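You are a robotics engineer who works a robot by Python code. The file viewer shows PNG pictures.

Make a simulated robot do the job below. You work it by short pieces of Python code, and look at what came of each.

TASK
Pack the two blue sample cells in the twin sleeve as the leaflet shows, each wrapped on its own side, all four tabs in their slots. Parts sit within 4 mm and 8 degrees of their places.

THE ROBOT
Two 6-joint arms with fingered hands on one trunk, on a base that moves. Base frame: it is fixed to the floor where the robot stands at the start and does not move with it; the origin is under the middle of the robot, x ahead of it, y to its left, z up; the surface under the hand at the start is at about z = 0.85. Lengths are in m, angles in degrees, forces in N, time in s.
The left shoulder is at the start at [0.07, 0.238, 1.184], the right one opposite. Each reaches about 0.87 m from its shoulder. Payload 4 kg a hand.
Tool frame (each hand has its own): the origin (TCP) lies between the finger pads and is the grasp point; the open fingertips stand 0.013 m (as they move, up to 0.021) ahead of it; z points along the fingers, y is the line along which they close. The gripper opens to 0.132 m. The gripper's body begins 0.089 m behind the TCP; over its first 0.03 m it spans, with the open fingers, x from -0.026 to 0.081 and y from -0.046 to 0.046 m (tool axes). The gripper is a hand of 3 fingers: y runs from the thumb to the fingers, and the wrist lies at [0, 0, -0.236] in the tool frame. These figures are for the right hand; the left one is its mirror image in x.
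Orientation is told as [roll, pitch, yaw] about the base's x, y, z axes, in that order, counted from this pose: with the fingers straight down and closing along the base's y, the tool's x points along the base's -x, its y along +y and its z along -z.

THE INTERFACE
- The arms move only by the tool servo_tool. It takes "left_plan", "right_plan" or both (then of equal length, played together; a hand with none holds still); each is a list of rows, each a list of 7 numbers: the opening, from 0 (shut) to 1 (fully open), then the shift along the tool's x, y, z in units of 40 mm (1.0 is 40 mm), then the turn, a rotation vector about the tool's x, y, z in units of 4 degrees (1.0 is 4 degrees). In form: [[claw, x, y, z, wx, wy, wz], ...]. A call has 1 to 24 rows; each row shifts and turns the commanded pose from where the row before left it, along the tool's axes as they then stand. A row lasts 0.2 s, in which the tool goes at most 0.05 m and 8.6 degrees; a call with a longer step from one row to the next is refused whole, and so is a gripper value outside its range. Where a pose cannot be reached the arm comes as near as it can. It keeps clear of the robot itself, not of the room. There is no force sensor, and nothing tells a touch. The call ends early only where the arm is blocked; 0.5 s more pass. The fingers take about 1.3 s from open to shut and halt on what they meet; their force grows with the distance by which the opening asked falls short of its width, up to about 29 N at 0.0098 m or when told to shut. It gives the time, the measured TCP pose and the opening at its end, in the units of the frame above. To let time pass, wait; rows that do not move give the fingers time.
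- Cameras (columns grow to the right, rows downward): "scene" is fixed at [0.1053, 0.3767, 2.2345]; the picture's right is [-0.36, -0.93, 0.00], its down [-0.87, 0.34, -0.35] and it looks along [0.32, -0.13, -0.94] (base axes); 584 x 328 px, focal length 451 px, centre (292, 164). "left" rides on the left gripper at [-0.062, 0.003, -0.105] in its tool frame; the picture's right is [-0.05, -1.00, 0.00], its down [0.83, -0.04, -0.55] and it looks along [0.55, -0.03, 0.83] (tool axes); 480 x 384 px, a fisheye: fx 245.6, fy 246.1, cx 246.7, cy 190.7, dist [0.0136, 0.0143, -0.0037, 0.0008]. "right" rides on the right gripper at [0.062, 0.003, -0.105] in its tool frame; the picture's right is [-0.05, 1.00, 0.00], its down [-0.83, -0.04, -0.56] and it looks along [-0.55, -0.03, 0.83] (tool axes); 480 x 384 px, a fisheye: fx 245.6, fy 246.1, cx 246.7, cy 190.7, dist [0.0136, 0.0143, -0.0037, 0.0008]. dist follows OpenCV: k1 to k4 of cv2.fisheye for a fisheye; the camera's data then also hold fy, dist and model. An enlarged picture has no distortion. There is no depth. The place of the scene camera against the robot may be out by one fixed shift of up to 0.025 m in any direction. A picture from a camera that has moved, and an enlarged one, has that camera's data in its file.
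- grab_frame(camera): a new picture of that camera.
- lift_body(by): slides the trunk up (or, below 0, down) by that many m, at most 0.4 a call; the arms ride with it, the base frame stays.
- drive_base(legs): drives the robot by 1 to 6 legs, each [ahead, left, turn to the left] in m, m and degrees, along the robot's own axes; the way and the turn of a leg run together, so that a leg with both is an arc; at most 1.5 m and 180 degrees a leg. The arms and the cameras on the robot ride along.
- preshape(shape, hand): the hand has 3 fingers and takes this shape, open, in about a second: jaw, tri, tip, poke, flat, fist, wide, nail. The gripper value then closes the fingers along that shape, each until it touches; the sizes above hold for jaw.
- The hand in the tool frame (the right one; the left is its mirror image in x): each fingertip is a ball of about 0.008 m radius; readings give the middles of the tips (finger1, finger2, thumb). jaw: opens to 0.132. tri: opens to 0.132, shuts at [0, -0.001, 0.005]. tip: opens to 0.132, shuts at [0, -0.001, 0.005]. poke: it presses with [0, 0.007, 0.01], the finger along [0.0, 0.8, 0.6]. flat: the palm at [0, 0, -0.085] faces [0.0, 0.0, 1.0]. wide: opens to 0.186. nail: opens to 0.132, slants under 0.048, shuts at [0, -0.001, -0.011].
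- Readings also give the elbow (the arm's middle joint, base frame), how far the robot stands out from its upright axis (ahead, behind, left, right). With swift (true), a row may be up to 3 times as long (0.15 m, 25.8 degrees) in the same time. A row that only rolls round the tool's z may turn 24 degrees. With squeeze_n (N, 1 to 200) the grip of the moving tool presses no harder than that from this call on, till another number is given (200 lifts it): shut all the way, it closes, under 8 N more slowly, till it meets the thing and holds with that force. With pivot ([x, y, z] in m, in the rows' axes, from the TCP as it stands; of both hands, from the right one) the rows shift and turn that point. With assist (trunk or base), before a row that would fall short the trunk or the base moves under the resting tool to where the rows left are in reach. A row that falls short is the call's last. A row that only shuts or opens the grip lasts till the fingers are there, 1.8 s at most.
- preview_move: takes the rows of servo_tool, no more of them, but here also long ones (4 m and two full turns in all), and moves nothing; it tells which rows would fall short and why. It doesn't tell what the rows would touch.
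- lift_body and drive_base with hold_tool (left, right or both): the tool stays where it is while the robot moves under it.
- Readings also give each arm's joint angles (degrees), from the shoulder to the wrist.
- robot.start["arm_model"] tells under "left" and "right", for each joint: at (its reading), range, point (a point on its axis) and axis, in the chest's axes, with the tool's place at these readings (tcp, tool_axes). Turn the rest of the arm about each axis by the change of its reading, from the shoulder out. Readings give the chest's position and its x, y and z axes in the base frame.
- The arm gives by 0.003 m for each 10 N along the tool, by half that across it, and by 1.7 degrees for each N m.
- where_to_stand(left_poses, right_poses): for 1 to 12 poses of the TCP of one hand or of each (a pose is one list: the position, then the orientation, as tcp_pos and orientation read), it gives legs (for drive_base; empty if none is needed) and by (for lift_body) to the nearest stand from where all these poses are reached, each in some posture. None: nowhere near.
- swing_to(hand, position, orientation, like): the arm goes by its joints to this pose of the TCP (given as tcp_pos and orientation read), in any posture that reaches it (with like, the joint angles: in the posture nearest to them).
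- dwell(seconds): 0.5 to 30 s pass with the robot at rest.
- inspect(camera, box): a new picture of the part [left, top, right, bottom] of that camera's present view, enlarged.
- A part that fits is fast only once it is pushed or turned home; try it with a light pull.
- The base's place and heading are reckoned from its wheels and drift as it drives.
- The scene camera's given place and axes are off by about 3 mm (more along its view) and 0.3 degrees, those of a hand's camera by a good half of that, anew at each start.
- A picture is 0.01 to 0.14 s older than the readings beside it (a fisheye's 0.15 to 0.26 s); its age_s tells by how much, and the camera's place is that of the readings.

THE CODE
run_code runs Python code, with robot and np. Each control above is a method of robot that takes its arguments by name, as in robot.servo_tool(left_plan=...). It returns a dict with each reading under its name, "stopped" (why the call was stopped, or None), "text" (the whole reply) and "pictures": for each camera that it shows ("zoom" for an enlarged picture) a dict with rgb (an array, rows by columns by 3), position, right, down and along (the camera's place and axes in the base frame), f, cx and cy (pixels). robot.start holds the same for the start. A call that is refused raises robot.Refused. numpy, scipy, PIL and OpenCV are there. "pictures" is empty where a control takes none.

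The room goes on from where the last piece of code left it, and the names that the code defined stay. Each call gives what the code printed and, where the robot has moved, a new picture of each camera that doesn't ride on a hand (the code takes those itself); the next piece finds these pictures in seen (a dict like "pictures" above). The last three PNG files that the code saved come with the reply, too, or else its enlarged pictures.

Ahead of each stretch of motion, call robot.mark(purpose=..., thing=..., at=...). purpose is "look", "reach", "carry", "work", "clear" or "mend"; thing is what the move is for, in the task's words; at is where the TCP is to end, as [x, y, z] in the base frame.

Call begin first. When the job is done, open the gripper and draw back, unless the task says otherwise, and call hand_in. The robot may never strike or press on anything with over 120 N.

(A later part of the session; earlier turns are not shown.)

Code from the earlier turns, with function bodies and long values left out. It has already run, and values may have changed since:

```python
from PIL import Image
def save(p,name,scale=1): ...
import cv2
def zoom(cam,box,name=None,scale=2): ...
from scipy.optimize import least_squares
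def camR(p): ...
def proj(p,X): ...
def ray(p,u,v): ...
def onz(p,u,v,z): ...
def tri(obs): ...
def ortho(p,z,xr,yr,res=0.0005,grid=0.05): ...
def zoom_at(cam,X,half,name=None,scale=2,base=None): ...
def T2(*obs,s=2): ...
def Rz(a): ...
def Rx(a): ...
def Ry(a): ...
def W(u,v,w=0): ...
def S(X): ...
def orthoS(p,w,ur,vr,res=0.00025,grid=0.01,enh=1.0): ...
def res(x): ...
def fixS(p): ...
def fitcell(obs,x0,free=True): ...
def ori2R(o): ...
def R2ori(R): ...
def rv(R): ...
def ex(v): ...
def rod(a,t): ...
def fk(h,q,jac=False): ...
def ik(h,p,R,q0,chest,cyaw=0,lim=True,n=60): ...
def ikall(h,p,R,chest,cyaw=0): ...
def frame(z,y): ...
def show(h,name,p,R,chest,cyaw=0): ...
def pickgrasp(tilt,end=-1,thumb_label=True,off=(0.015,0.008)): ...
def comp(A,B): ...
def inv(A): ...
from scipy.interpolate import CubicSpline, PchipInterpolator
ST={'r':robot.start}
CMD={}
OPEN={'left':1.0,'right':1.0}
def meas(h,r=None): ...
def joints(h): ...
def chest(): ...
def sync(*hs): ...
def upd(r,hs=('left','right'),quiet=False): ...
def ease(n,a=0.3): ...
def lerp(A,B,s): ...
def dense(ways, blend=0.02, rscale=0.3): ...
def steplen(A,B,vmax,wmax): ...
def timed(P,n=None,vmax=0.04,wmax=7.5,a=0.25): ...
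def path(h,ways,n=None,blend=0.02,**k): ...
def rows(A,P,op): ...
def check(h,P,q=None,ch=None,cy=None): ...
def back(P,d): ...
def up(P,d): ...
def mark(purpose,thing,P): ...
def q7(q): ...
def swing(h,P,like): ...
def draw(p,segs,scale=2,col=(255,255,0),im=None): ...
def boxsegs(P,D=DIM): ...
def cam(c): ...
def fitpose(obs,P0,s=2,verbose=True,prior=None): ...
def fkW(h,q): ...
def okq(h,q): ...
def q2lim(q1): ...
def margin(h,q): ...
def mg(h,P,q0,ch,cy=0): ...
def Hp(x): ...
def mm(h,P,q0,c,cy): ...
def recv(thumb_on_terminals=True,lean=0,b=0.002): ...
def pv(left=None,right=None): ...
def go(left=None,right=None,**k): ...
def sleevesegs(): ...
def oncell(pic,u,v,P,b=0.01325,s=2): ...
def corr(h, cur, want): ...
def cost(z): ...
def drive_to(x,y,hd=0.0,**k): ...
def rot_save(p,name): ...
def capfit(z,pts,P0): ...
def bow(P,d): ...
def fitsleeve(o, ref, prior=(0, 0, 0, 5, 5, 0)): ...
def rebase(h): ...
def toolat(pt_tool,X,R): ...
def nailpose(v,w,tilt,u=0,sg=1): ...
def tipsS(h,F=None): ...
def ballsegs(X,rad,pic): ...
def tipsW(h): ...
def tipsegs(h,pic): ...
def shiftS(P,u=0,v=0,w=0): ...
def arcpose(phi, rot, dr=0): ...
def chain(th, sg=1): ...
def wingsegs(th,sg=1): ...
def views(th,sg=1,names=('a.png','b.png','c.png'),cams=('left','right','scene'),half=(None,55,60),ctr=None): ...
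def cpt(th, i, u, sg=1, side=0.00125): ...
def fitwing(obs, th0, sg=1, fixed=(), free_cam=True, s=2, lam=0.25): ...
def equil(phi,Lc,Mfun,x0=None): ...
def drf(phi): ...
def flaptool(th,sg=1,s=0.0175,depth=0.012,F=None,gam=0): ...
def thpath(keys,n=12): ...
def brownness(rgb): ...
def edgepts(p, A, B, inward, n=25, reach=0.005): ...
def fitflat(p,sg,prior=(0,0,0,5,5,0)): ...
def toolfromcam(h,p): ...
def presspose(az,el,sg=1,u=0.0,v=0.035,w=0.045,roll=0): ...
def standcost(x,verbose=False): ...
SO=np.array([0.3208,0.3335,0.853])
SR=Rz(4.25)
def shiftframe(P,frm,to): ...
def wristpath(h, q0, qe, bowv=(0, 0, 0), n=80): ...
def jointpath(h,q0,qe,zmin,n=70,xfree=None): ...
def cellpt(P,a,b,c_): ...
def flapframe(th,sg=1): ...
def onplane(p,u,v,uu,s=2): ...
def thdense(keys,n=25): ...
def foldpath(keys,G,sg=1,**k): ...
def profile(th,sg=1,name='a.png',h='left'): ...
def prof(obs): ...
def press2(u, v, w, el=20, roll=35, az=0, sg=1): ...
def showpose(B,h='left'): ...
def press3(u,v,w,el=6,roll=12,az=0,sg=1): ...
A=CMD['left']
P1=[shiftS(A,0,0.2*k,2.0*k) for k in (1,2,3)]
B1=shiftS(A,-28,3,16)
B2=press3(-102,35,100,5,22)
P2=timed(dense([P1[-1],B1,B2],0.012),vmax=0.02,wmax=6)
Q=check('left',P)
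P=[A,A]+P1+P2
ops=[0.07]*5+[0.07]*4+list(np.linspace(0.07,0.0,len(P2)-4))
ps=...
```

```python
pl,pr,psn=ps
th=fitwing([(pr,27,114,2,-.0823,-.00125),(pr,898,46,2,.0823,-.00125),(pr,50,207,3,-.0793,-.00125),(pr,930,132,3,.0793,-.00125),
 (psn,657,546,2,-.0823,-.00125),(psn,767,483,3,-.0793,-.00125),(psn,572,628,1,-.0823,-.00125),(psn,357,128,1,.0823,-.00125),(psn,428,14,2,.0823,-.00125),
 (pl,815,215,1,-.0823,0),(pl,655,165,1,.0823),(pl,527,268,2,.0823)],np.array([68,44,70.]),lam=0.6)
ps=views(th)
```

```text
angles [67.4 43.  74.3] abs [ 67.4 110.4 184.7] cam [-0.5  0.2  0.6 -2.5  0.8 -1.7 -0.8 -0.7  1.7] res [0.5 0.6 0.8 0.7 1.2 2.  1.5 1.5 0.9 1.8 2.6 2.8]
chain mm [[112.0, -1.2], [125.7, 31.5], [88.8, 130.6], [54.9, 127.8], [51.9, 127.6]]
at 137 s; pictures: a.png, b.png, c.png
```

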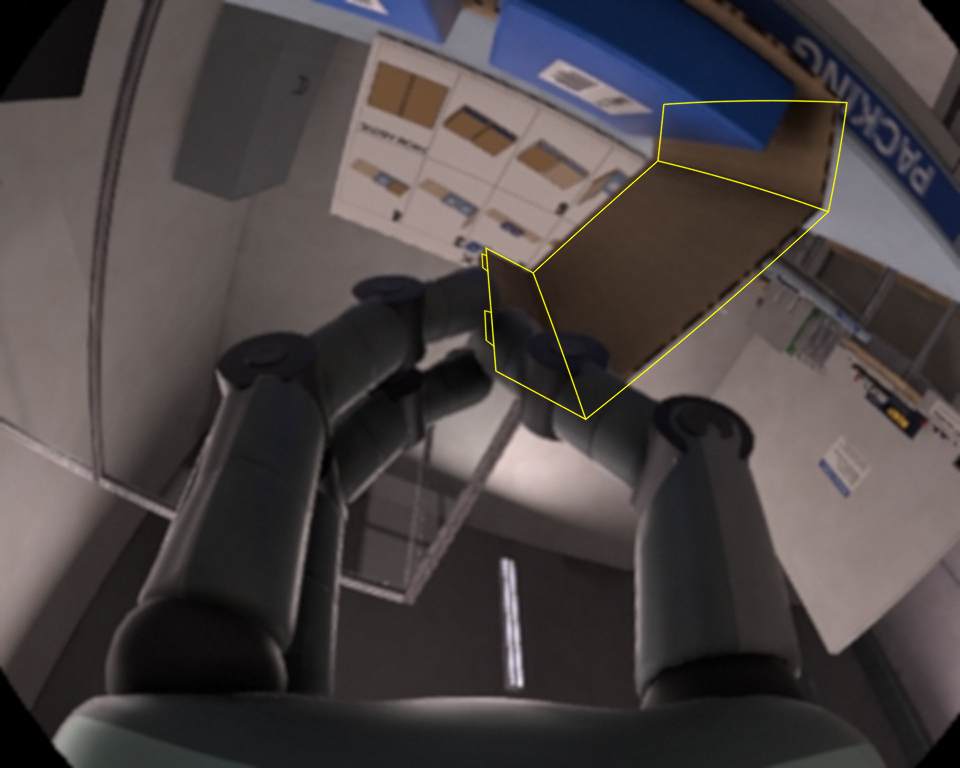

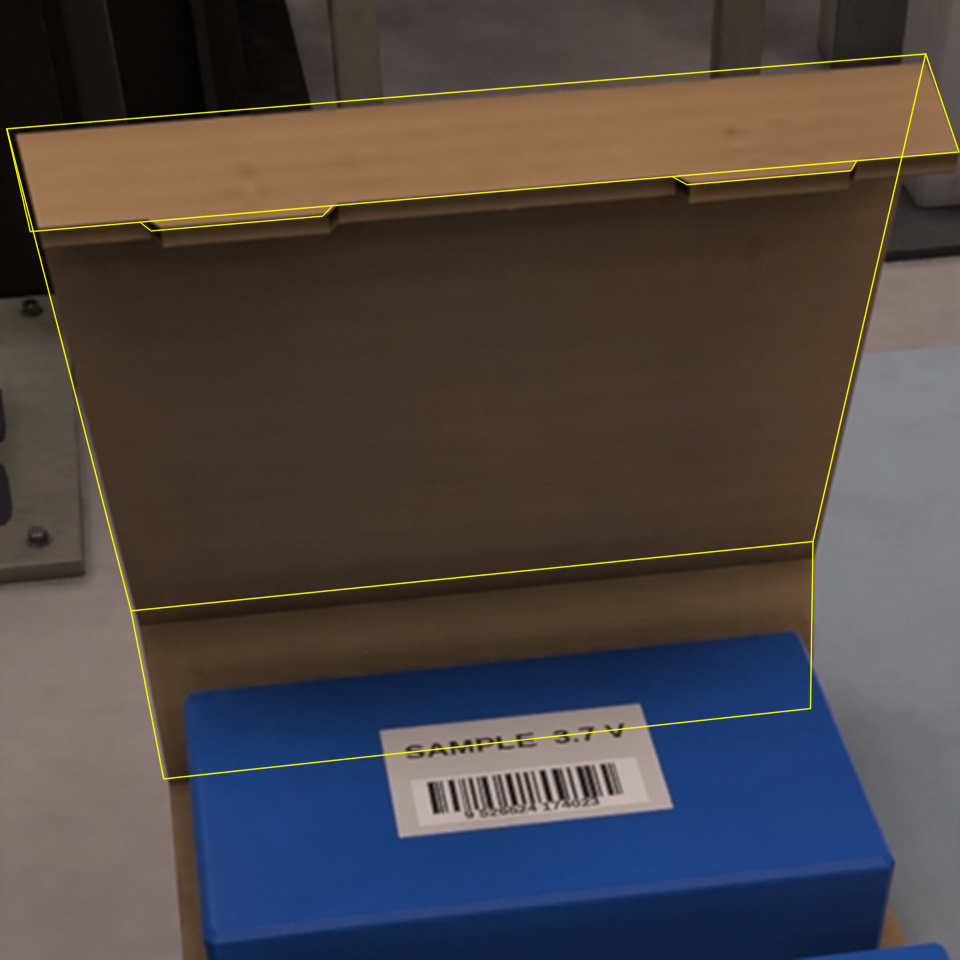

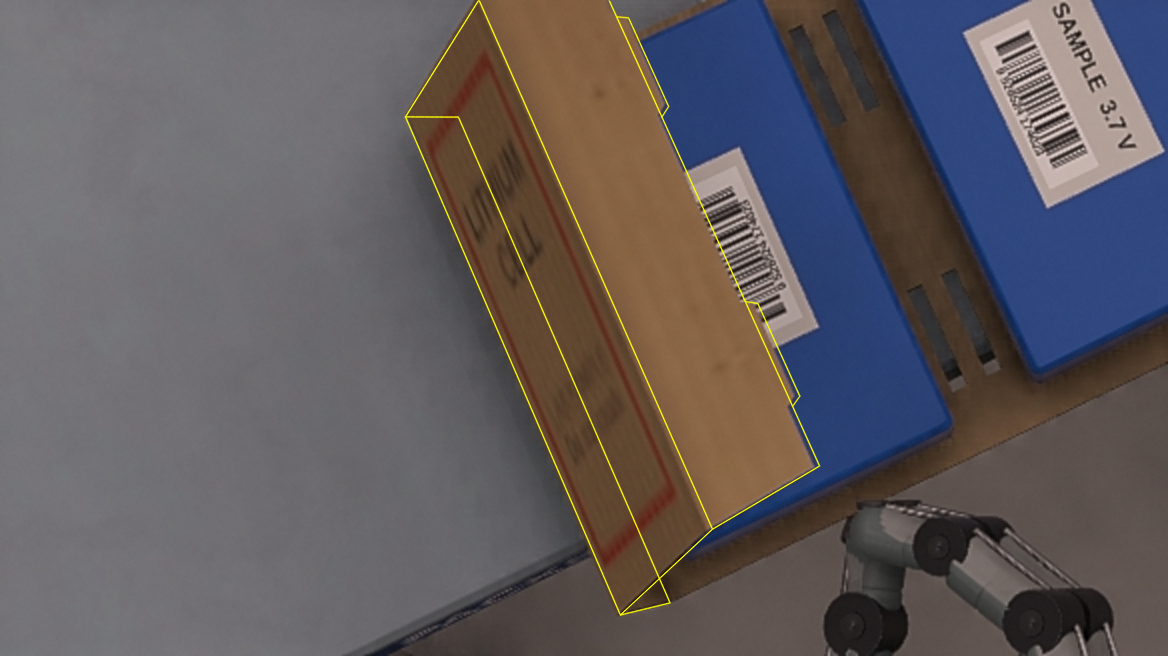

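```python
THR=th.copy()
def tipsT(o,sg=1):
    z=0.005+0.008*4*o*(1-o); return np.array([[-.012*sg,.008+.066*o,z],[.012*sg,.008+.066*o,z],[0,-.009-.066*o,z-0.001]])
def lidpt(th,L,off):
    c_=chain(th,1)*1000; a=np.radians(th[0]+th[1]); d=np.array([np.cos(a),np.sin(a)]); return c_[1]+L*d+off*np.array([d[1],-d[0]])
def lidhold(th,L,rho,o,gap=0,uf=-72,el=5,az=-8,sg=1):
    # thumb ball on the lid's outer face, L mm from crease 2; lower finger's tip at u=uf
    R=press2(0,0,0,el,rho,az,sg)[1]; T=tipsT(o,sg); q=lidpt(th,L,9.25+gap)
    du=((R@(T[2]-T[0]))@SR[:,0])*1000
    return W((uf+du)/1000,sg*q[0]/1000,q[1]/1000)-R@T[2],R
def flapgap(B,o,th,sg=1):
    T=np.array([S(B[0]+B[1]@t)*1000*[1,sg,1] for t in tipsT(o,sg)]); c_=chain(th,1)*1000; a=np.radians(np.sum(th)); d=np.array([np.cos(a),np.sin(a)]); n=np.array([d[1],-d[0]])
    return T,[(round(float((t[1:]-c_[2])@d),1),round(float((t[1:]-c_[2])@n-9.25),1)) for t in T[:2]]
KEY=[((67.4,43,74),44,28,0.66),((80,52,74),43,20,0.64),((93,62,74),42,9,0.6),((98,63,74),41,6,0.56),((92,74,80),40,1,0.49),((86,88,84),40,-6,0.46),((85,95,85),40,-12,0.45)]
Bs=[]
for t,L,rho,o in KEY:
    B=lidhold(t,L,rho,o); Bs.append(B); T,g=flapgap(B,o,t); print(t,np.round(T).tolist(),g,'tab',np.round(chain(t)[4]*1000,1))
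pre=[lidhold(KEY[0][0],44,28,0.66,gap=9,uf=-112),lidhold(KEY[0][0],44,28,0.66,gap=7,uf=-74)]
Q=check('left',timed(dense([CMD['left']]+pre+Bs,0.008),vmax=0.02,wmax=6)); print(np.round(Q).astype(int).tolist())
```

```text
(67.4, 43, 74) [[-72.0, 22.0, 114.0], [-69.0, 33.0, 135.0], [-63.0, 119.0, 76.0]] [(68.1, -20.6), (55.6, -0.4)] tab [ 51.8 127.7]
(80, 52, 74) [[-72.0, -3.0, 95.0], [-69.0, 5.0, 118.0], [-61.0, 96.0, 72.0]] [(52.5, -2.7), (35.6, 14.0)] tab [14.1 96. ]
(93, 62, 74) [[-72.0, -20.0, 63.0], [-69.0, -17.0, 87.0], [-60.0, 76.0, 60.0]] [(34.3, 6.6), (14.2, 19.6)] tab [-10.   50.9]
(98, 63, 74) [[-72.0, -20.0, 53.0], [-70.0, -17.0, 77.0], [-60.0, 71.0, 56.0]] [(27.5, 4.1), (6.7, 16.0)] tab [-14.2  37.9]
(92, 74, 80) [[-72.0, -7.0, 42.0], [-70.0, -7.0, 66.0], [-61.0, 74.0, 53.0]] [(22.2, -2.6), (0.3, 7.0)] tab [-6.9 25.9]
(86, 88, 84) [[-72.0, 0.0, 27.0], [-70.0, -2.0, 51.0], [-61.0, 76.0, 48.0]] [(19.2, -4.2), (-3.5, 3.4)] tab [1.6 8.9]
(85, 95, 85) [[-72.0, 4.0, 16.0], [-71.0, -1.0, 39.0], [-61.0, 75.0, 43.0]] [(18.8, -5.2), (-4.1, 2.0)] tab [ 6.2 -2.8]
left n 14 min margin 3 at 2 [-61.  19. 124.  39.  25. -89.] end [ -47.    8.  108.    8.   24. -103.] max dq 13.0 err 0.0000
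[[-58, 4, 125, 26, 20, -89], [-59, 9, 125, 31, 21, -90], [-61, 19, 124, 39, 25, -89], [-60, 25, 122, 44, 27, -87], [-56, 25, 122, 46, 24, -90], [-54, 20, 121, 39, 21, -88], [-52, 14, 119, 26, 19, -86], [-51, 10, 117, 16, 19, -84], [-49, 7, 115, 8, 20, -85], [-49, 8, 112, 9, 21, -91], [-48, 8, 110, 9, 23, -97], [-47, 8, 109, 9, 24, -101], [-47, 8, 108, 8, 24, -103], [-47, 8, 108, 8, 24, -103]]
at 137 s; pictures: none, as the robot has not moved
```

```python
def cradle(th,L,s,g,uf=-72,el=5,az=-8,sg=1,gap=0):
    def res(x):
        B=lidhold(th,L,x[0],x[1],gap,uf,el,az,sg); T=np.array([S(B[0]+B[1]@t)*1000*[1,sg,1] for t in tipsT(x[1],sg)])
        c_=chain(th,1)*1000; a=np.radians(np.sum(th)); d=np.array([np.cos(a),np.sin(a)]); n=np.array([d[1],-d[0]])
        return [(T[0,1:]-c_[2])@d-s,(T[0,1:]-c_[2])@n-9.25-g]
    x=least_squares(res,[0,0.5],x_scale=[10,0.1]).x; return lidhold(th,L,x[0],x[1],gap,uf,el,az,sg),x[0],x[1]
B3,rho3,o3=cradle((97,63,74),41,22,4); print(rho3,o3)
KEY=[((67.4,43,74),44,28,0.72),((80,52,74),43,21,0.70),((92,61,74),42,13,0.63)]
Bs=[lidhold(*k) for k in KEY]+[B3]
pre=[lidhold(KEY[0][0],44,28,0.72,gap=10,uf=-112),lidhold(KEY[0][0],44,28,0.72,gap=7,uf=-74)]
Pa=timed(dense([CMD['left']]+pre,0.012),vmax=0.014,wmax=6)
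Pb=timed(dense([Pa[-1]]+Bs,0.004),vmax=0.010,wmax=4)
oa=[min(0.72,0.15*(i+1)) for i in range(len(Pa))]
# opening follows the thumb's way along the keys
tv=[S(B[0])[1] for B in Bs]; ov=[k[3] for k in KEY]+[o3]
ob=[float(np.interp(-S(B[0])[1],-np.array(tv),ov)) for B in Pb]
for B,o in zip(Pa+Pb,oa+ob):
    T=np.array([S(B[0]+B[1]@t)*1000 for t in tipsT(o)]); print(round(o,2),np.round(T).tolist())
check('left',Pa+Pb); pv(left=Pa+Pb)
```

```text
10.092837486933703 0.5344101816680378
0.15 [[-99.0, 29.0, 103.0], [-97.0, 38.0, 125.0], [-100.0, 67.0, 100.0]]
0.3 [[-101.0, 30.0, 107.0], [-98.0, 40.0, 129.0], [-100.0, 86.0, 95.0]]
0.45 [[-106.0, 33.0, 112.0], [-103.0, 43.0, 134.0], [-101.0, 106.0, 89.0]]
0.6 [[-99.0, 30.0, 117.0], [-96.0, 41.0, 138.0], [-91.0, 120.0, 83.0]]
0.72 [[-89.0, 22.0, 121.0], [-85.0, 33.0, 142.0], [-79.0, 127.0, 79.0]]
0.72 [[-77.0, 22.0, 120.0], [-74.0, 32.0, 141.0], [-67.0, 126.0, 79.0]]
0.72 [[-74.0, 21.0, 120.0], [-71.0, 32.0, 141.0], [-64.0, 126.0, 78.0]]
0.72 [[-73.0, 20.0, 120.0], [-70.0, 31.0, 141.0], [-64.0, 124.0, 78.0]]
0.72 [[-72.0, 13.0, 116.0], [-69.0, 24.0, 138.0], [-62.0, 117.0, 76.0]]
0.71 [[-72.0, 4.0, 110.0], [-69.0, 14.0, 132.0], [-61.0, 109.0, 74.0]]
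0.7 [[-72.0, -5.0, 103.0], [-69.0, 4.0, 125.0], [-61.0, 101.0, 73.0]]
0.69 [[-72.0, -12.0, 95.0], [-69.0, -4.0, 117.0], [-60.0, 93.0, 70.0]]
0.66 [[-72.0, -17.0, 84.0], [-69.0, -11.0, 107.0], [-60.0, 86.0, 66.0]]
0.63 [[-72.0, -22.0, 73.0], [-69.0, -16.0, 96.0], [-60.0, 78.0, 62.0]]
0.53 [[-72.0, -15.0, 62.0], [-69.0, -11.0, 86.0], [-61.0, 72.0, 58.0]]
0.63 [[-73.0, -22.0, 61.0], [-71.0, -18.0, 85.0], [-61.0, 79.0, 56.0]]
left n 16 min margin 3 at 2 [-61.  20. 124.  40.  26. -88.] end [-49.   7. 115.   9.  20. -83.] max dq 8.0 err 0.0000
left every row is in reach
at 137 s; pictures: scene
```

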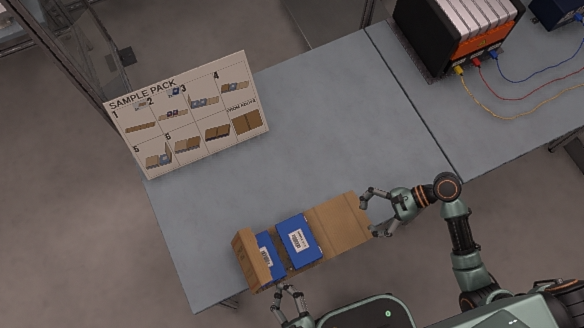

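```python
def keyed(K,n,e=True):
    K=np.array(K,float); t=np.r_[0,np.cumsum(np.abs(np.diff(K[:,:2],axis=0)).sum(1)+1e-6)]; f=PchipInterpolator(t/t[-1],K,axis=0)
    s=np.arange(1,n+1)/n
    if e: s=0.6*s+0.4*(0.5-0.5*np.cos(np.pi*s))
    return f(s)
K=[(67.4,43,74,44,28,0.72),(80,52,74,43,21,0.70),(92,61,74,42,14,0.62),(97,63,74,41,rho3,o3+0.02)]
X=keyed(K,11); Pb=[lidhold(x[:3],*x[3:]) for x in X]; ob=list(X[:,5])
pre=[lidhold(K[0][:3],44,28,0.72,gap=11,uf=-116),lidhold(K[0][:3],44,28,0.72,gap=9,uf=-80),lidhold(K[0][:3],44,28,0.72,gap=2,uf=-72)]
Pa=timed(dense([CMD['left']]+pre,0.010),n=10,vmax=0.014,wmax=6); oa=[0.72]*len(Pa)
for B,o in zip(Pa+Pb,oa+ob):
    T=np.array([S(B[0]+B[1]@t)*1000 for t in tipsT(o)]); print(round(o,2),np.round(T).tolist())
check('left',Pa+Pb)
if pv(left=Pa+Pb):
    mark('work','left lid of the twin sleeve',Pb[-1]); r=go(left=Pa+Pb,lo=oa+ob); TH=np.array(K[-1][:3],float)
    print(ST['r']['left_fingertips']); print(tipsS('left'))
    ps=views(TH)
```

```text
0.72 [[-95.0, -8.0, 117.0], [-93.0, 2.0, 139.0], [-98.0, 101.0, 86.0]]
0.72 [[-99.0, -1.0, 118.0], [-97.0, 8.0, 140.0], [-100.0, 106.0, 85.0]]
0.72 [[-105.0, 8.0, 119.0], [-102.0, 18.0, 141.0], [-102.0, 114.0, 83.0]]
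0.72 [[-111.0, 17.0, 121.0], [-108.0, 28.0, 142.0], [-104.0, 123.0, 81.0]]
0.72 [[-109.0, 24.0, 121.0], [-105.0, 35.0, 143.0], [-99.0, 129.0, 80.0]]
0.72 [[-99.0, 24.0, 121.0], [-95.0, 35.0, 142.0], [-89.0, 128.0, 79.0]]
0.72 [[-89.0, 24.0, 121.0], [-85.0, 35.0, 142.0], [-79.0, 128.0, 79.0]]
0.72 [[-79.0, 21.0, 120.0], [-75.0, 32.0, 141.0], [-69.0, 125.0, 78.0]]
0.72 [[-73.0, 18.0, 119.0], [-70.0, 29.0, 140.0], [-63.0, 122.0, 77.0]]
0.72 [[-72.0, 17.0, 118.0], [-69.0, 28.0, 140.0], [-62.0, 121.0, 77.0]]
0.72 [[-72.0, 11.0, 116.0], [-69.0, 21.0, 137.0], [-62.0, 116.0, 76.0]]
0.72 [[-72.0, 6.0, 113.0], [-69.0, 16.0, 134.0], [-62.0, 111.0, 75.0]]
0.71 [[-72.0, 1.0, 109.0], [-69.0, 10.0, 131.0], [-61.0, 107.0, 75.0]]
0.71 [[-72.0, -5.0, 105.0], [-69.0, 4.0, 127.0], [-61.0, 101.0, 73.0]]
0.7 [[-72.0, -10.0, 99.0], [-69.0, -2.0, 122.0], [-61.0, 96.0, 72.0]]
0.69 [[-72.0, -14.0, 93.0], [-69.0, -7.0, 116.0], [-60.0, 91.0, 69.0]]
0.67 [[-72.0, -18.0, 87.0], [-69.0, -11.0, 110.0], [-60.0, 86.0, 67.0]]
0.64 [[-72.0, -20.0, 80.0], [-69.0, -13.0, 103.0], [-60.0, 81.0, 64.0]]
0.62 [[-72.0, -21.0, 74.0], [-69.0, -15.0, 97.0], [-60.0, 78.0, 62.0]]
0.59 [[-72.0, -20.0, 67.0], [-69.0, -15.0, 90.0], [-60.0, 75.0, 59.0]]
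0.55 [[-72.0, -18.0, 61.0], [-69.0, -14.0, 84.0], [-61.0, 72.0, 57.0]]
left n 21 min margin 2 at 3 [-61.  20. 124.  39.  26. -88.] end [-49.   7. 115.   8.  20. -83.] max dq 6.0 err 0.0000
left every row is in reach
t 142.0 stopped: None chest [-0.1208, 0.1133, 1.328]
  left [0.2415 0.3566 0.9203] [64.6, 78.7, -118.3] w 0.076 err mm [ 0.6 -0.5  1.6] deg [-0.1 -0.2  0.4] q [-50.   6. 115.   8.  20. -83.]
[[-0.0121, 0.0444, 0.0049], [0.0119, 0.0444, 0.0049], [-0.0004, -0.0511, 0.0043]]
[[-78.9137 -17.1288  62.8818]
 [-76.3835 -13.1648  86.4165]
 [-67.286   78.2302  57.5014]]
at 142 s; pictures: scene, a.png, b.png, c.png
```

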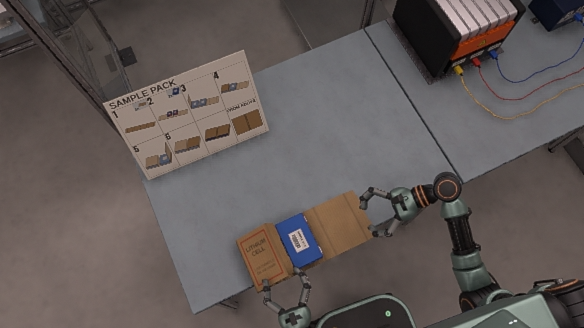

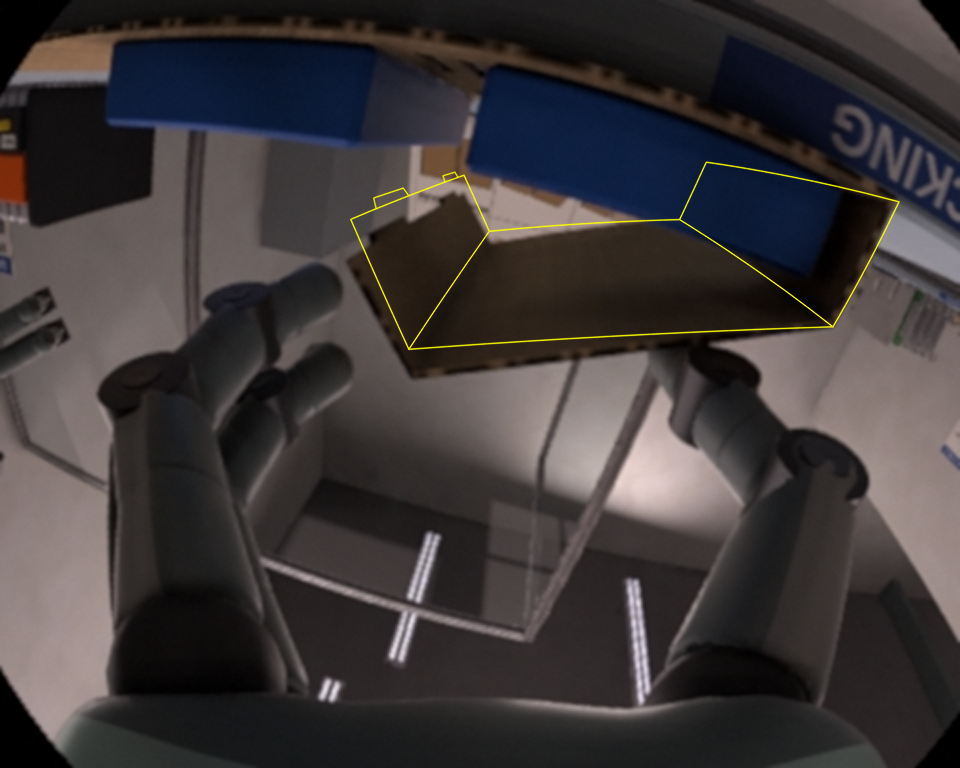

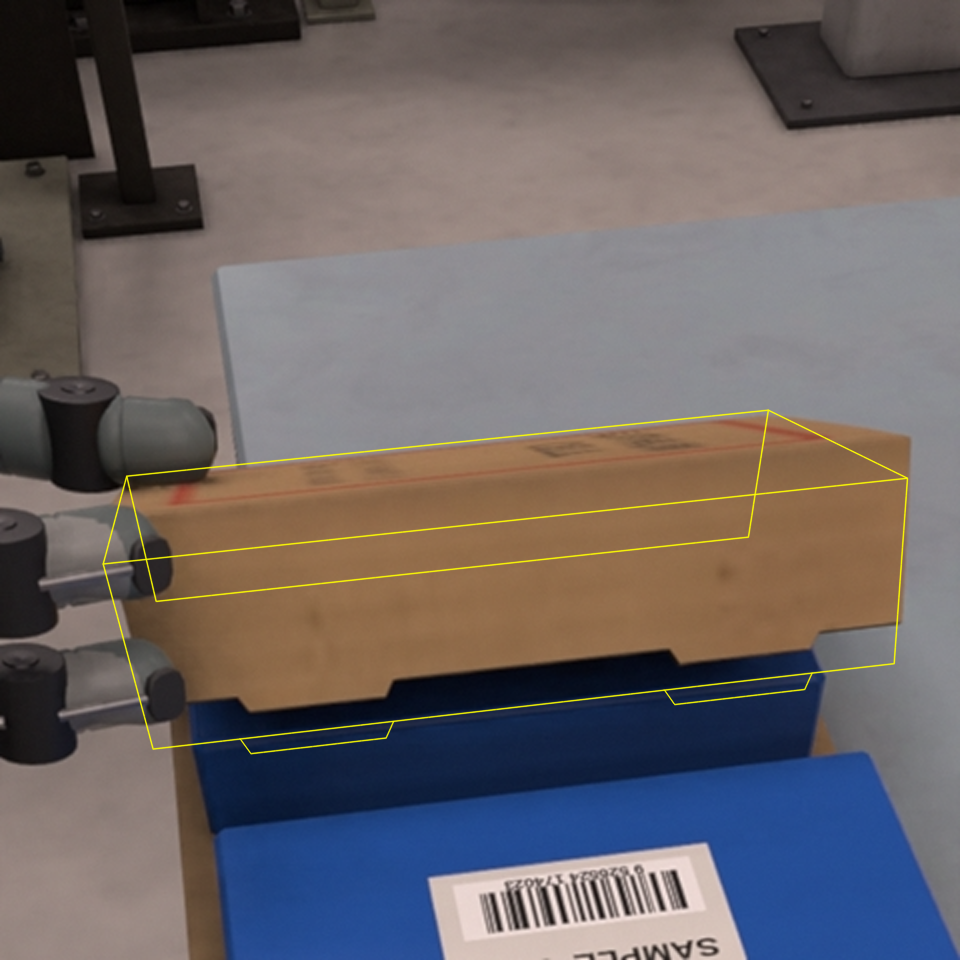

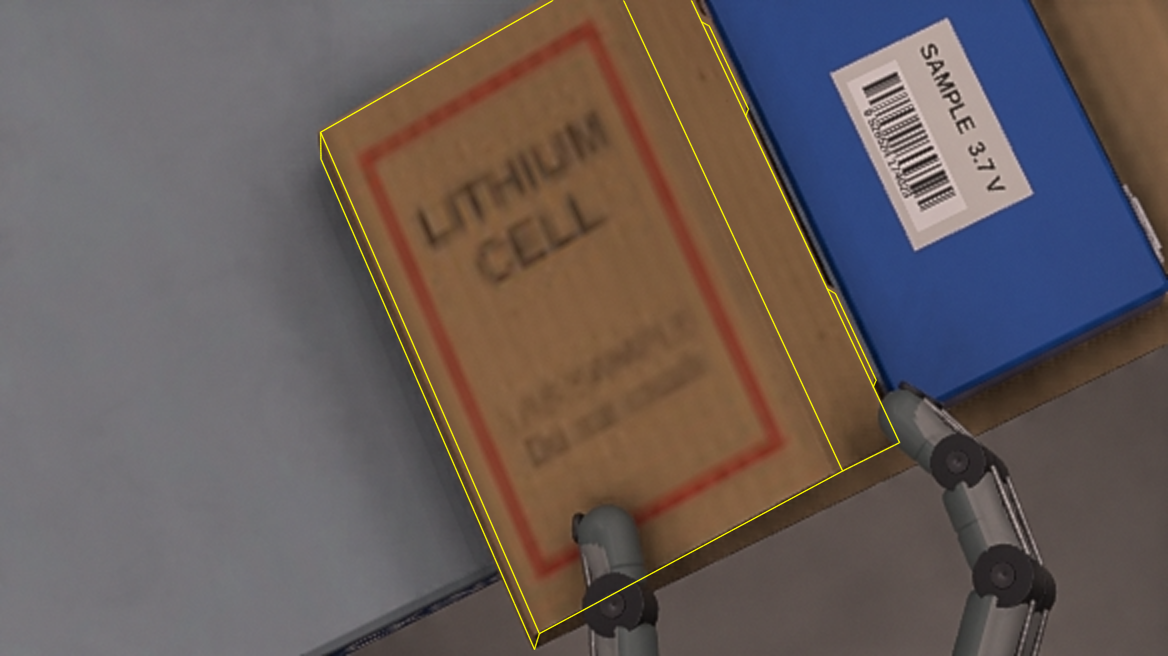

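```python
def tipsT(o,sg=1): return np.array([[-.012*sg,.008+.066*o,.005],[.012*sg,.008+.066*o,.005],[0,-.009-.066*o,.004]])
def uw_view(h,ctr=(55,30),half=(85,55),u=-82.3,ppm=6,sg=1,pic=None,name='a.png',grid=True,th=None):
    # picture of the near end rectified onto the plane u=const, seen from the robot (v to the left, w up)
    p=pic or cam(h); Wd,Ht=int(2*half[0]*ppm),int(2*half[1]*ppm)
    v=sg*ctr[0]+half[0]-(np.arange(Wd)+.5)/ppm; w=ctr[1]+half[1]-(np.arange(Ht)+.5)/ppm; V,Wv=np.meshgrid(v,w)
    X=SO+np.stack([np.full_like(V,u),V,Wv],-1).reshape(-1,3)/1000@SR.T; uv=proj(p,X).reshape(Ht,Wd,2).astype(np.float32)-0.5
    im=cv2.remap(p['rgb'],uv[...,0],uv[...,1],cv2.INTER_CUBIC); im=(255*(im/255.)**0.6).astype(np.uint8)
    px=lambda a,b:(int(round((sg*ctr[0]+half[0]-a)*ppm)),int(round((ctr[1]+half[1]-b)*ppm)))
    if grid:
        st=10 if half[0]>30 else 5
        for a in range(-200,201,st):
            x=px(a,0)[0]; cv2.line(im,(x,Ht-8),(x,Ht),(255,255,0),1); cv2.putText(im,str(a),(x-10,Ht-12),0,0.4,(255,255,0),1)
            y=px(0,a)[1]; cv2.line(im,(0,y),(8,y),(255,255,0),1); cv2.putText(im,str(a),(10,y+4),0,0.4,(255,255,0),1)
    if th is not None:
        c_=chain(th,sg)*1000
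        for a,b in zip(c_[:-2],c_[1:-1]): cv2.line(im,px(*a),px(*b),(0,255,255),1,cv2.LINE_AA)
    Image.fromarray(im).save(name); return lambda x,y:(round(sg*ctr[0]+half[0]-x/ppm,1),round(ctr[1]+half[1]-y/ppm,1))
zl=zoom('left',[150,10,470,266])
f=uw_view('left',(50,38),(85,52),pic=zl)
z2=zoom('left',[130,10,290,200],'b.png')
```

```text
at 142 s; pictures: a.png, b.png
```

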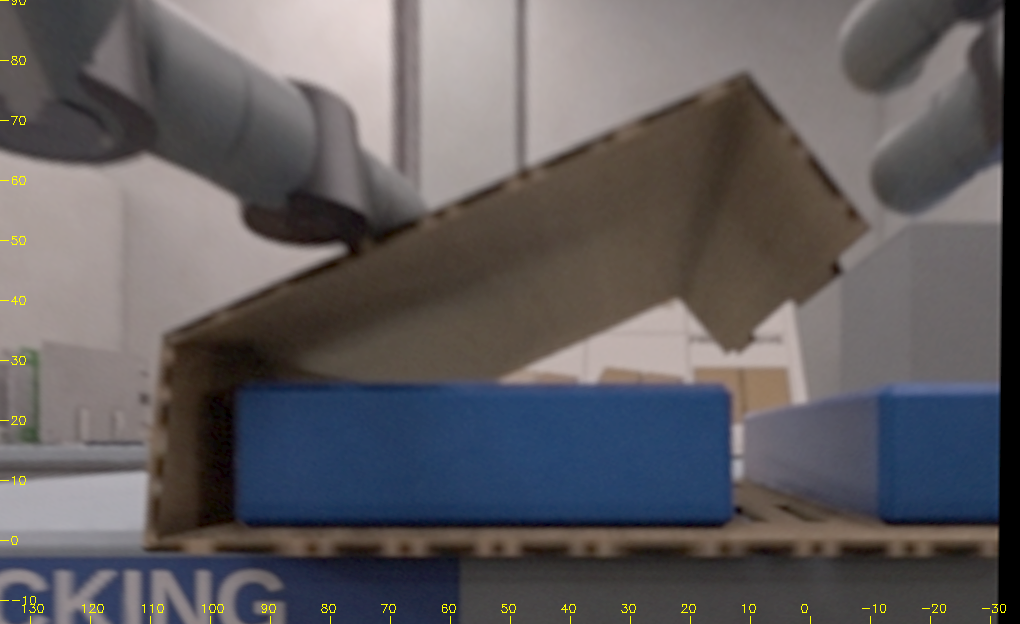

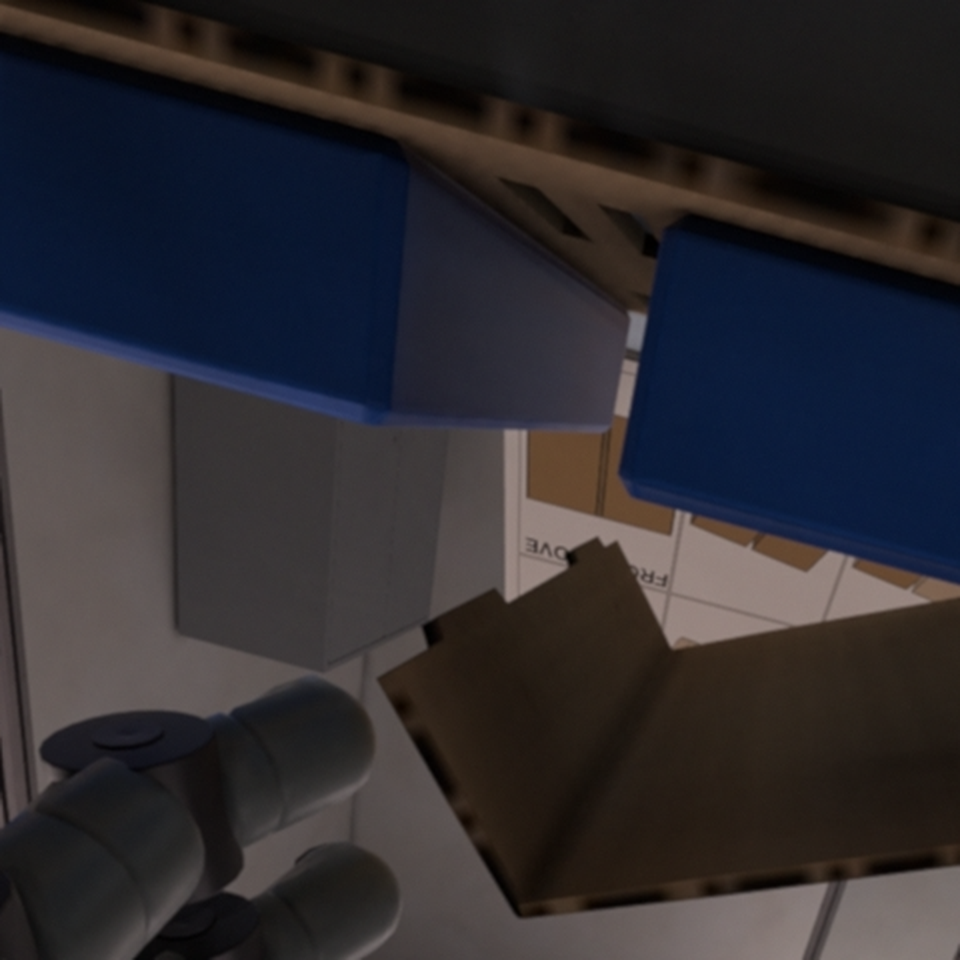

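```python
YT=-0.0511
def tipsY(yf,sg=1,yt=None): return np.array([[-.012*sg,yf,.005],[.012*sg,yf,.005],[0,YT if yt is None else yt,.004]])
def lidhold2(th,L,rho,yf,gap=0,uf=-74.5,el=5,az=-8,sg=1,dw=-1.2):
    R=press2(0,0,0,el,rho,az,sg)[1]; T=tipsY(yf,sg); q=lidpt(th,L,9.0+gap)
    du=((R@(T[2]-T[0]))@SR[:,0])*1000
    return W((uf+du)/1000,sg*q[0]/1000,(q[1]+dw)/1000)-R@T[2],R
def cradle2(th,L,s,g,sg=1,**k):
    def res(x):
        B=lidhold2(th,L,x[0],x[1],sg=sg,dw=0,**k); T=np.array([S(B[0]+B[1]@t)*1000*[1,sg,1] for t in tipsY(x[1],sg)])
        c_=chain(th,1)*1000; a=np.radians(np.sum(th)); d=np.array([np.cos(a),np.sin(a)]); n=np.array([d[1],-d[0]])
        return [(T[0,1:]-c_[2])@d-s,(T[0,1:]-c_[2])@n-9.0-g]
    x=least_squares(res,[0,0.04],x_scale=[10,0.01]).x; return x
K=[]
for t,L,s,g in [((98,62.5,74),38,21,3),((92,70,81),38,20,0),((86,81,85),38,20,0),((85,91,86),38,20,0)]:
    rho,yf=cradle2(t,L,s,g); K.append((*t,L,rho,yf)); print(t,round(rho,1),round(yf,4),'o',round((yf-0.008)/0.066,3))
B1=lidhold2(K[0][:3],*K[0][3:]); Pa=[lerp(CMD['left'],B1,s) for s in (0.3,0.7,1.0)]
o1=(K[0][5]-0.008)/0.066; oa=list(np.linspace(OPEN['left'],o1,4)[1:])
X=keyed(K,11); Pb=[lidhold2(x[:3],*x[3:]) for x in X]; ob=list(np.minimum.accumulate(np.minimum((X[:,5]-0.008)/0.066,o1)))
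for B,o in zip(Pa+Pb,oa+ob):
    T=np.array([S(B[0]+B[1]@t)*1000 for t in tipsY(0.008+0.066*o)]); print(round(o,3),np.round(T,1).tolist())
check('left',Pa+Pb); pv(left=Pa+Pb)
```

```text
(98, 62.5, 74) 10.3 0.0377 o 0.449
(92, 70, 81) 7.2 0.033 o 0.379
(86, 81, 85) 1.6 0.0321 o 0.366
(85, 91, 86) -7.5 0.032 o 0.363
0.519 [[-78.2, -15.9, 60.2], [-75.6, -12.0, 83.8], [-66.5, 77.4, 55.7]]
0.484 [[-76.1, -15.4, 58.9], [-73.5, -11.5, 82.5], [-64.7, 75.6, 54.6]]
0.449 [[-74.5, -14.5, 57.9], [-71.9, -10.6, 81.4], [-63.4, 74.2, 53.9]]
0.431 [[-74.5, -12.7, 56.9], [-71.9, -8.9, 80.5], [-63.5, 75.0, 53.9]]
0.41 [[-74.5, -10.5, 55.6], [-71.9, -7.0, 79.2], [-63.5, 75.8, 53.9]]
0.39 [[-74.5, -8.3, 53.9], [-72.0, -5.2, 77.5], [-63.6, 76.7, 53.7]]
0.379 [[-74.5, -6.8, 51.7], [-72.0, -4.1, 75.5], [-63.5, 77.5, 53.3]]
0.373 [[-74.5, -5.4, 49.5], [-72.1, -3.3, 73.2], [-63.4, 78.4, 52.8]]
0.369 [[-74.5, -4.2, 46.8], [-72.2, -2.6, 70.6], [-63.3, 79.2, 52.2]]
0.367 [[-74.5, -3.4, 43.4], [-72.3, -2.5, 67.3], [-63.2, 79.6, 51.2]]
0.365 [[-74.5, -3.2, 38.9], [-72.4, -3.2, 62.8], [-63.0, 79.3, 49.7]]
0.364 [[-74.5, -3.0, 33.1], [-72.5, -4.1, 57.0], [-62.7, 78.8, 48.0]]
0.363 [[-74.5, -2.5, 27.0], [-72.7, -4.9, 50.9], [-62.5, 78.3, 46.2]]
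0.363 [[-74.5, -2.0, 21.7], [-72.9, -5.5, 45.4], [-62.3, 77.8, 44.5]]
left n 14 min margin 8 at 0 [-49.   7. 114.   7.  20. -82.] end [-46.   6. 108.   4.  23. -97.] max dq 3.0 err 0.0000
left every row is in reach
at 142 s; pictures: scene
```

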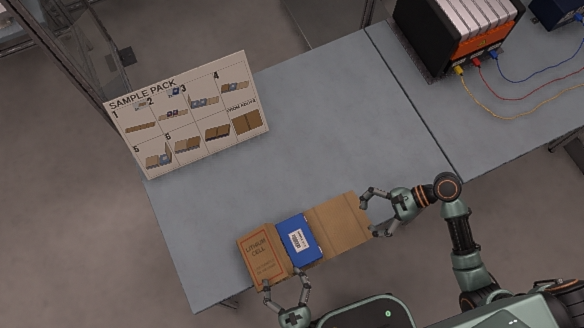

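```python
P=Pa+Pb[:8]; ops=[0.45,0.45,0.45,0.41,0.41]+[0.365]*6
mark('work','left lid and end flap, tabs to the left slots',P[-1]); r=go(left=P,lo=ops)
print(ST['r']['left_fingertips']); print(tipsS('left')); print(X[7])
zl=zoom('left',[150,10,470,266]); f=uw_view('left',(50,38),(85,52),pic=zl,th=X[7][:3])
z2=zoom('left',[140,30,290,200],'b.png')
zs=zoom_at('scene',W(-0.06,0.02,0.03),26,'c.png')
```

```text
t 144.7 stopped: None chest [-0.121, 0.1126, 1.328]
  left [0.2463 0.3567 0.903 ] [9.3, 84.8, -173.9] w 0.0381 err mm [ 1.4 -0.5 -0.8] deg [-0.   0.1  0.5] q [-48.   6. 112.   7.  21. -91.]
[[-0.0113, 0.0291, 0.0053], [0.0114, 0.0255, 0.0048], [0.0004, -0.0276, 0.0028]]
[[-72.1195  -0.9174  38.6987]
 [-70.0926   2.7834  61.2973]
 [-66.2143  55.6615  49.7437]]
[85.8151 82.0583 85.1679 38.      0.8233  0.0321]
at 145 s; pictures: scene, a.png, b.png, c.png
```

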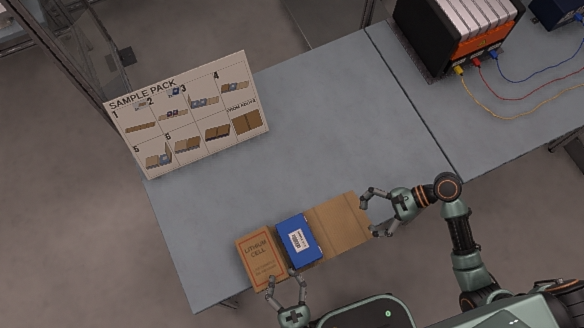

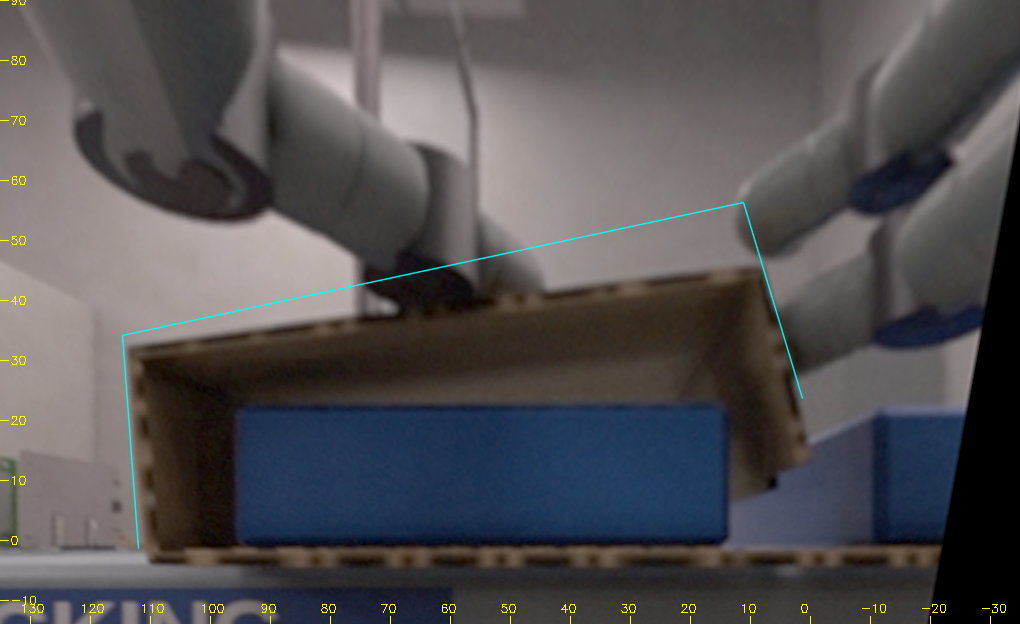

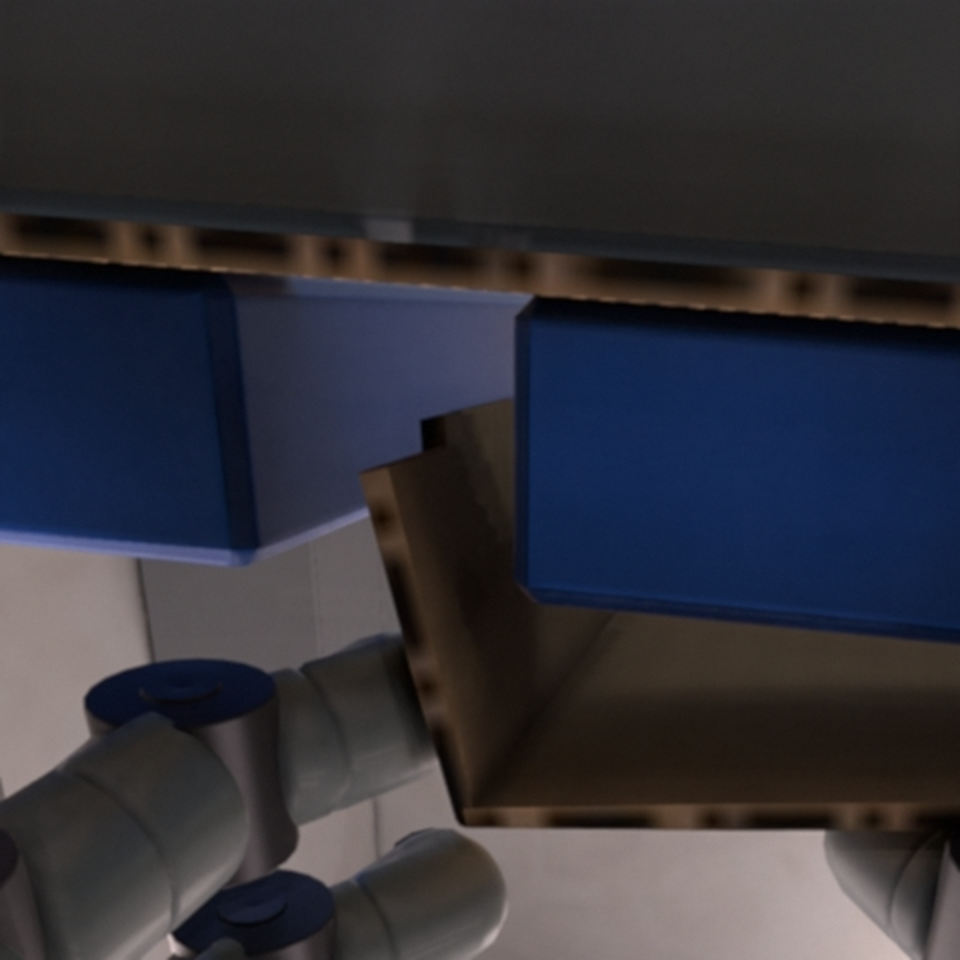

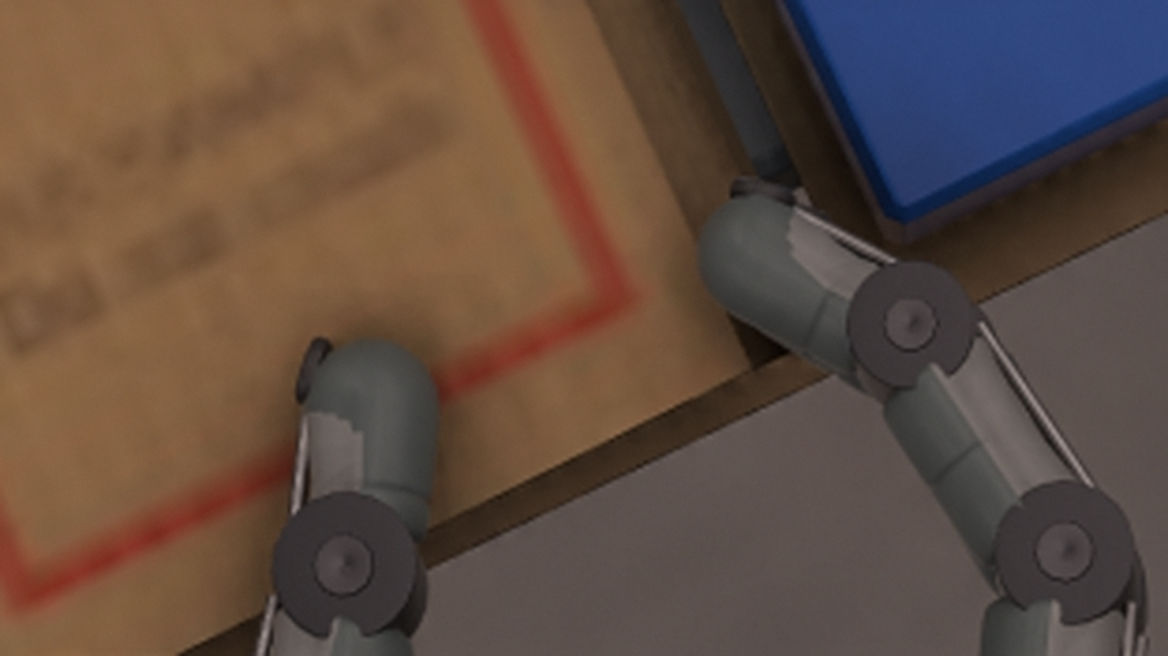

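```python
def relmove(h,piv,dv,dw,rot=0,du=0,A=None):
    # rigid move of the commanded pose: turn by rot deg about the sleeve's u axis through piv (v,w mm), then shift
    A=A or CMD[h]; c=W(0,piv[0]/1000,piv[1]/1000); dR=SR@Rx(rot)@SR.T
    return c+dR@(A[0]-c)+SR@np.array([du,dv,dw])/1000,dR@A[1]
B=relmove('left',(-0.9,38.7),2.4,-8.0,rot=3.7)
T=np.array(ST['r']['left_fingertips'])
for C in (CMD['left'],B): print(np.round([S(C[0]+C[1]@t)*1000 for t in T],1).tolist())
P=[lerp(CMD['left'],B,s) for s in (0.25,0.55,0.85,1.0)]
r=go(left=P)
print(ST['r']['left_fingertips']); print(tipsS('left'))
zl=zoom('left',[150,30,470,286]); f=uw_view('left',(50,30),(85,45),pic=zl)
z2=zoom('left',[150,40,270,190],'b.png')
zs=zoom_at('scene',W(-0.03,0.0,0.02),26,'c.png')
```

```text
[[-73.7, -0.3, 39.5], [-71.7, 3.4, 62.1], [-67.3, 56.2, 50.6]]
[[-73.7, 2.0, 31.6], [-71.7, 4.3, 54.3], [-67.3, 57.7, 46.2]]
t 146.2 stopped: None chest [-0.1209, 0.1128, 1.328]
  left [0.2455 0.3586 0.898 ] [-25.6, 83.9, 151.1] w 0.0404 err mm [ 0.7 -0.2  0.3] deg [-0.2  0.   0.3] q [-47.   6. 111.   8.  21. -95.]
[[-0.0117, 0.0279, 0.0055], [0.0114, 0.0255, 0.0048], [0.0001, -0.0293, 0.0037]]
[[-72.5679   2.9631  31.5581]
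 [-70.8834   4.0868  54.7046]
 [-65.662   59.1365  46.0902]]
at 146 s; pictures: scene, a.png, b.png, c.png
```

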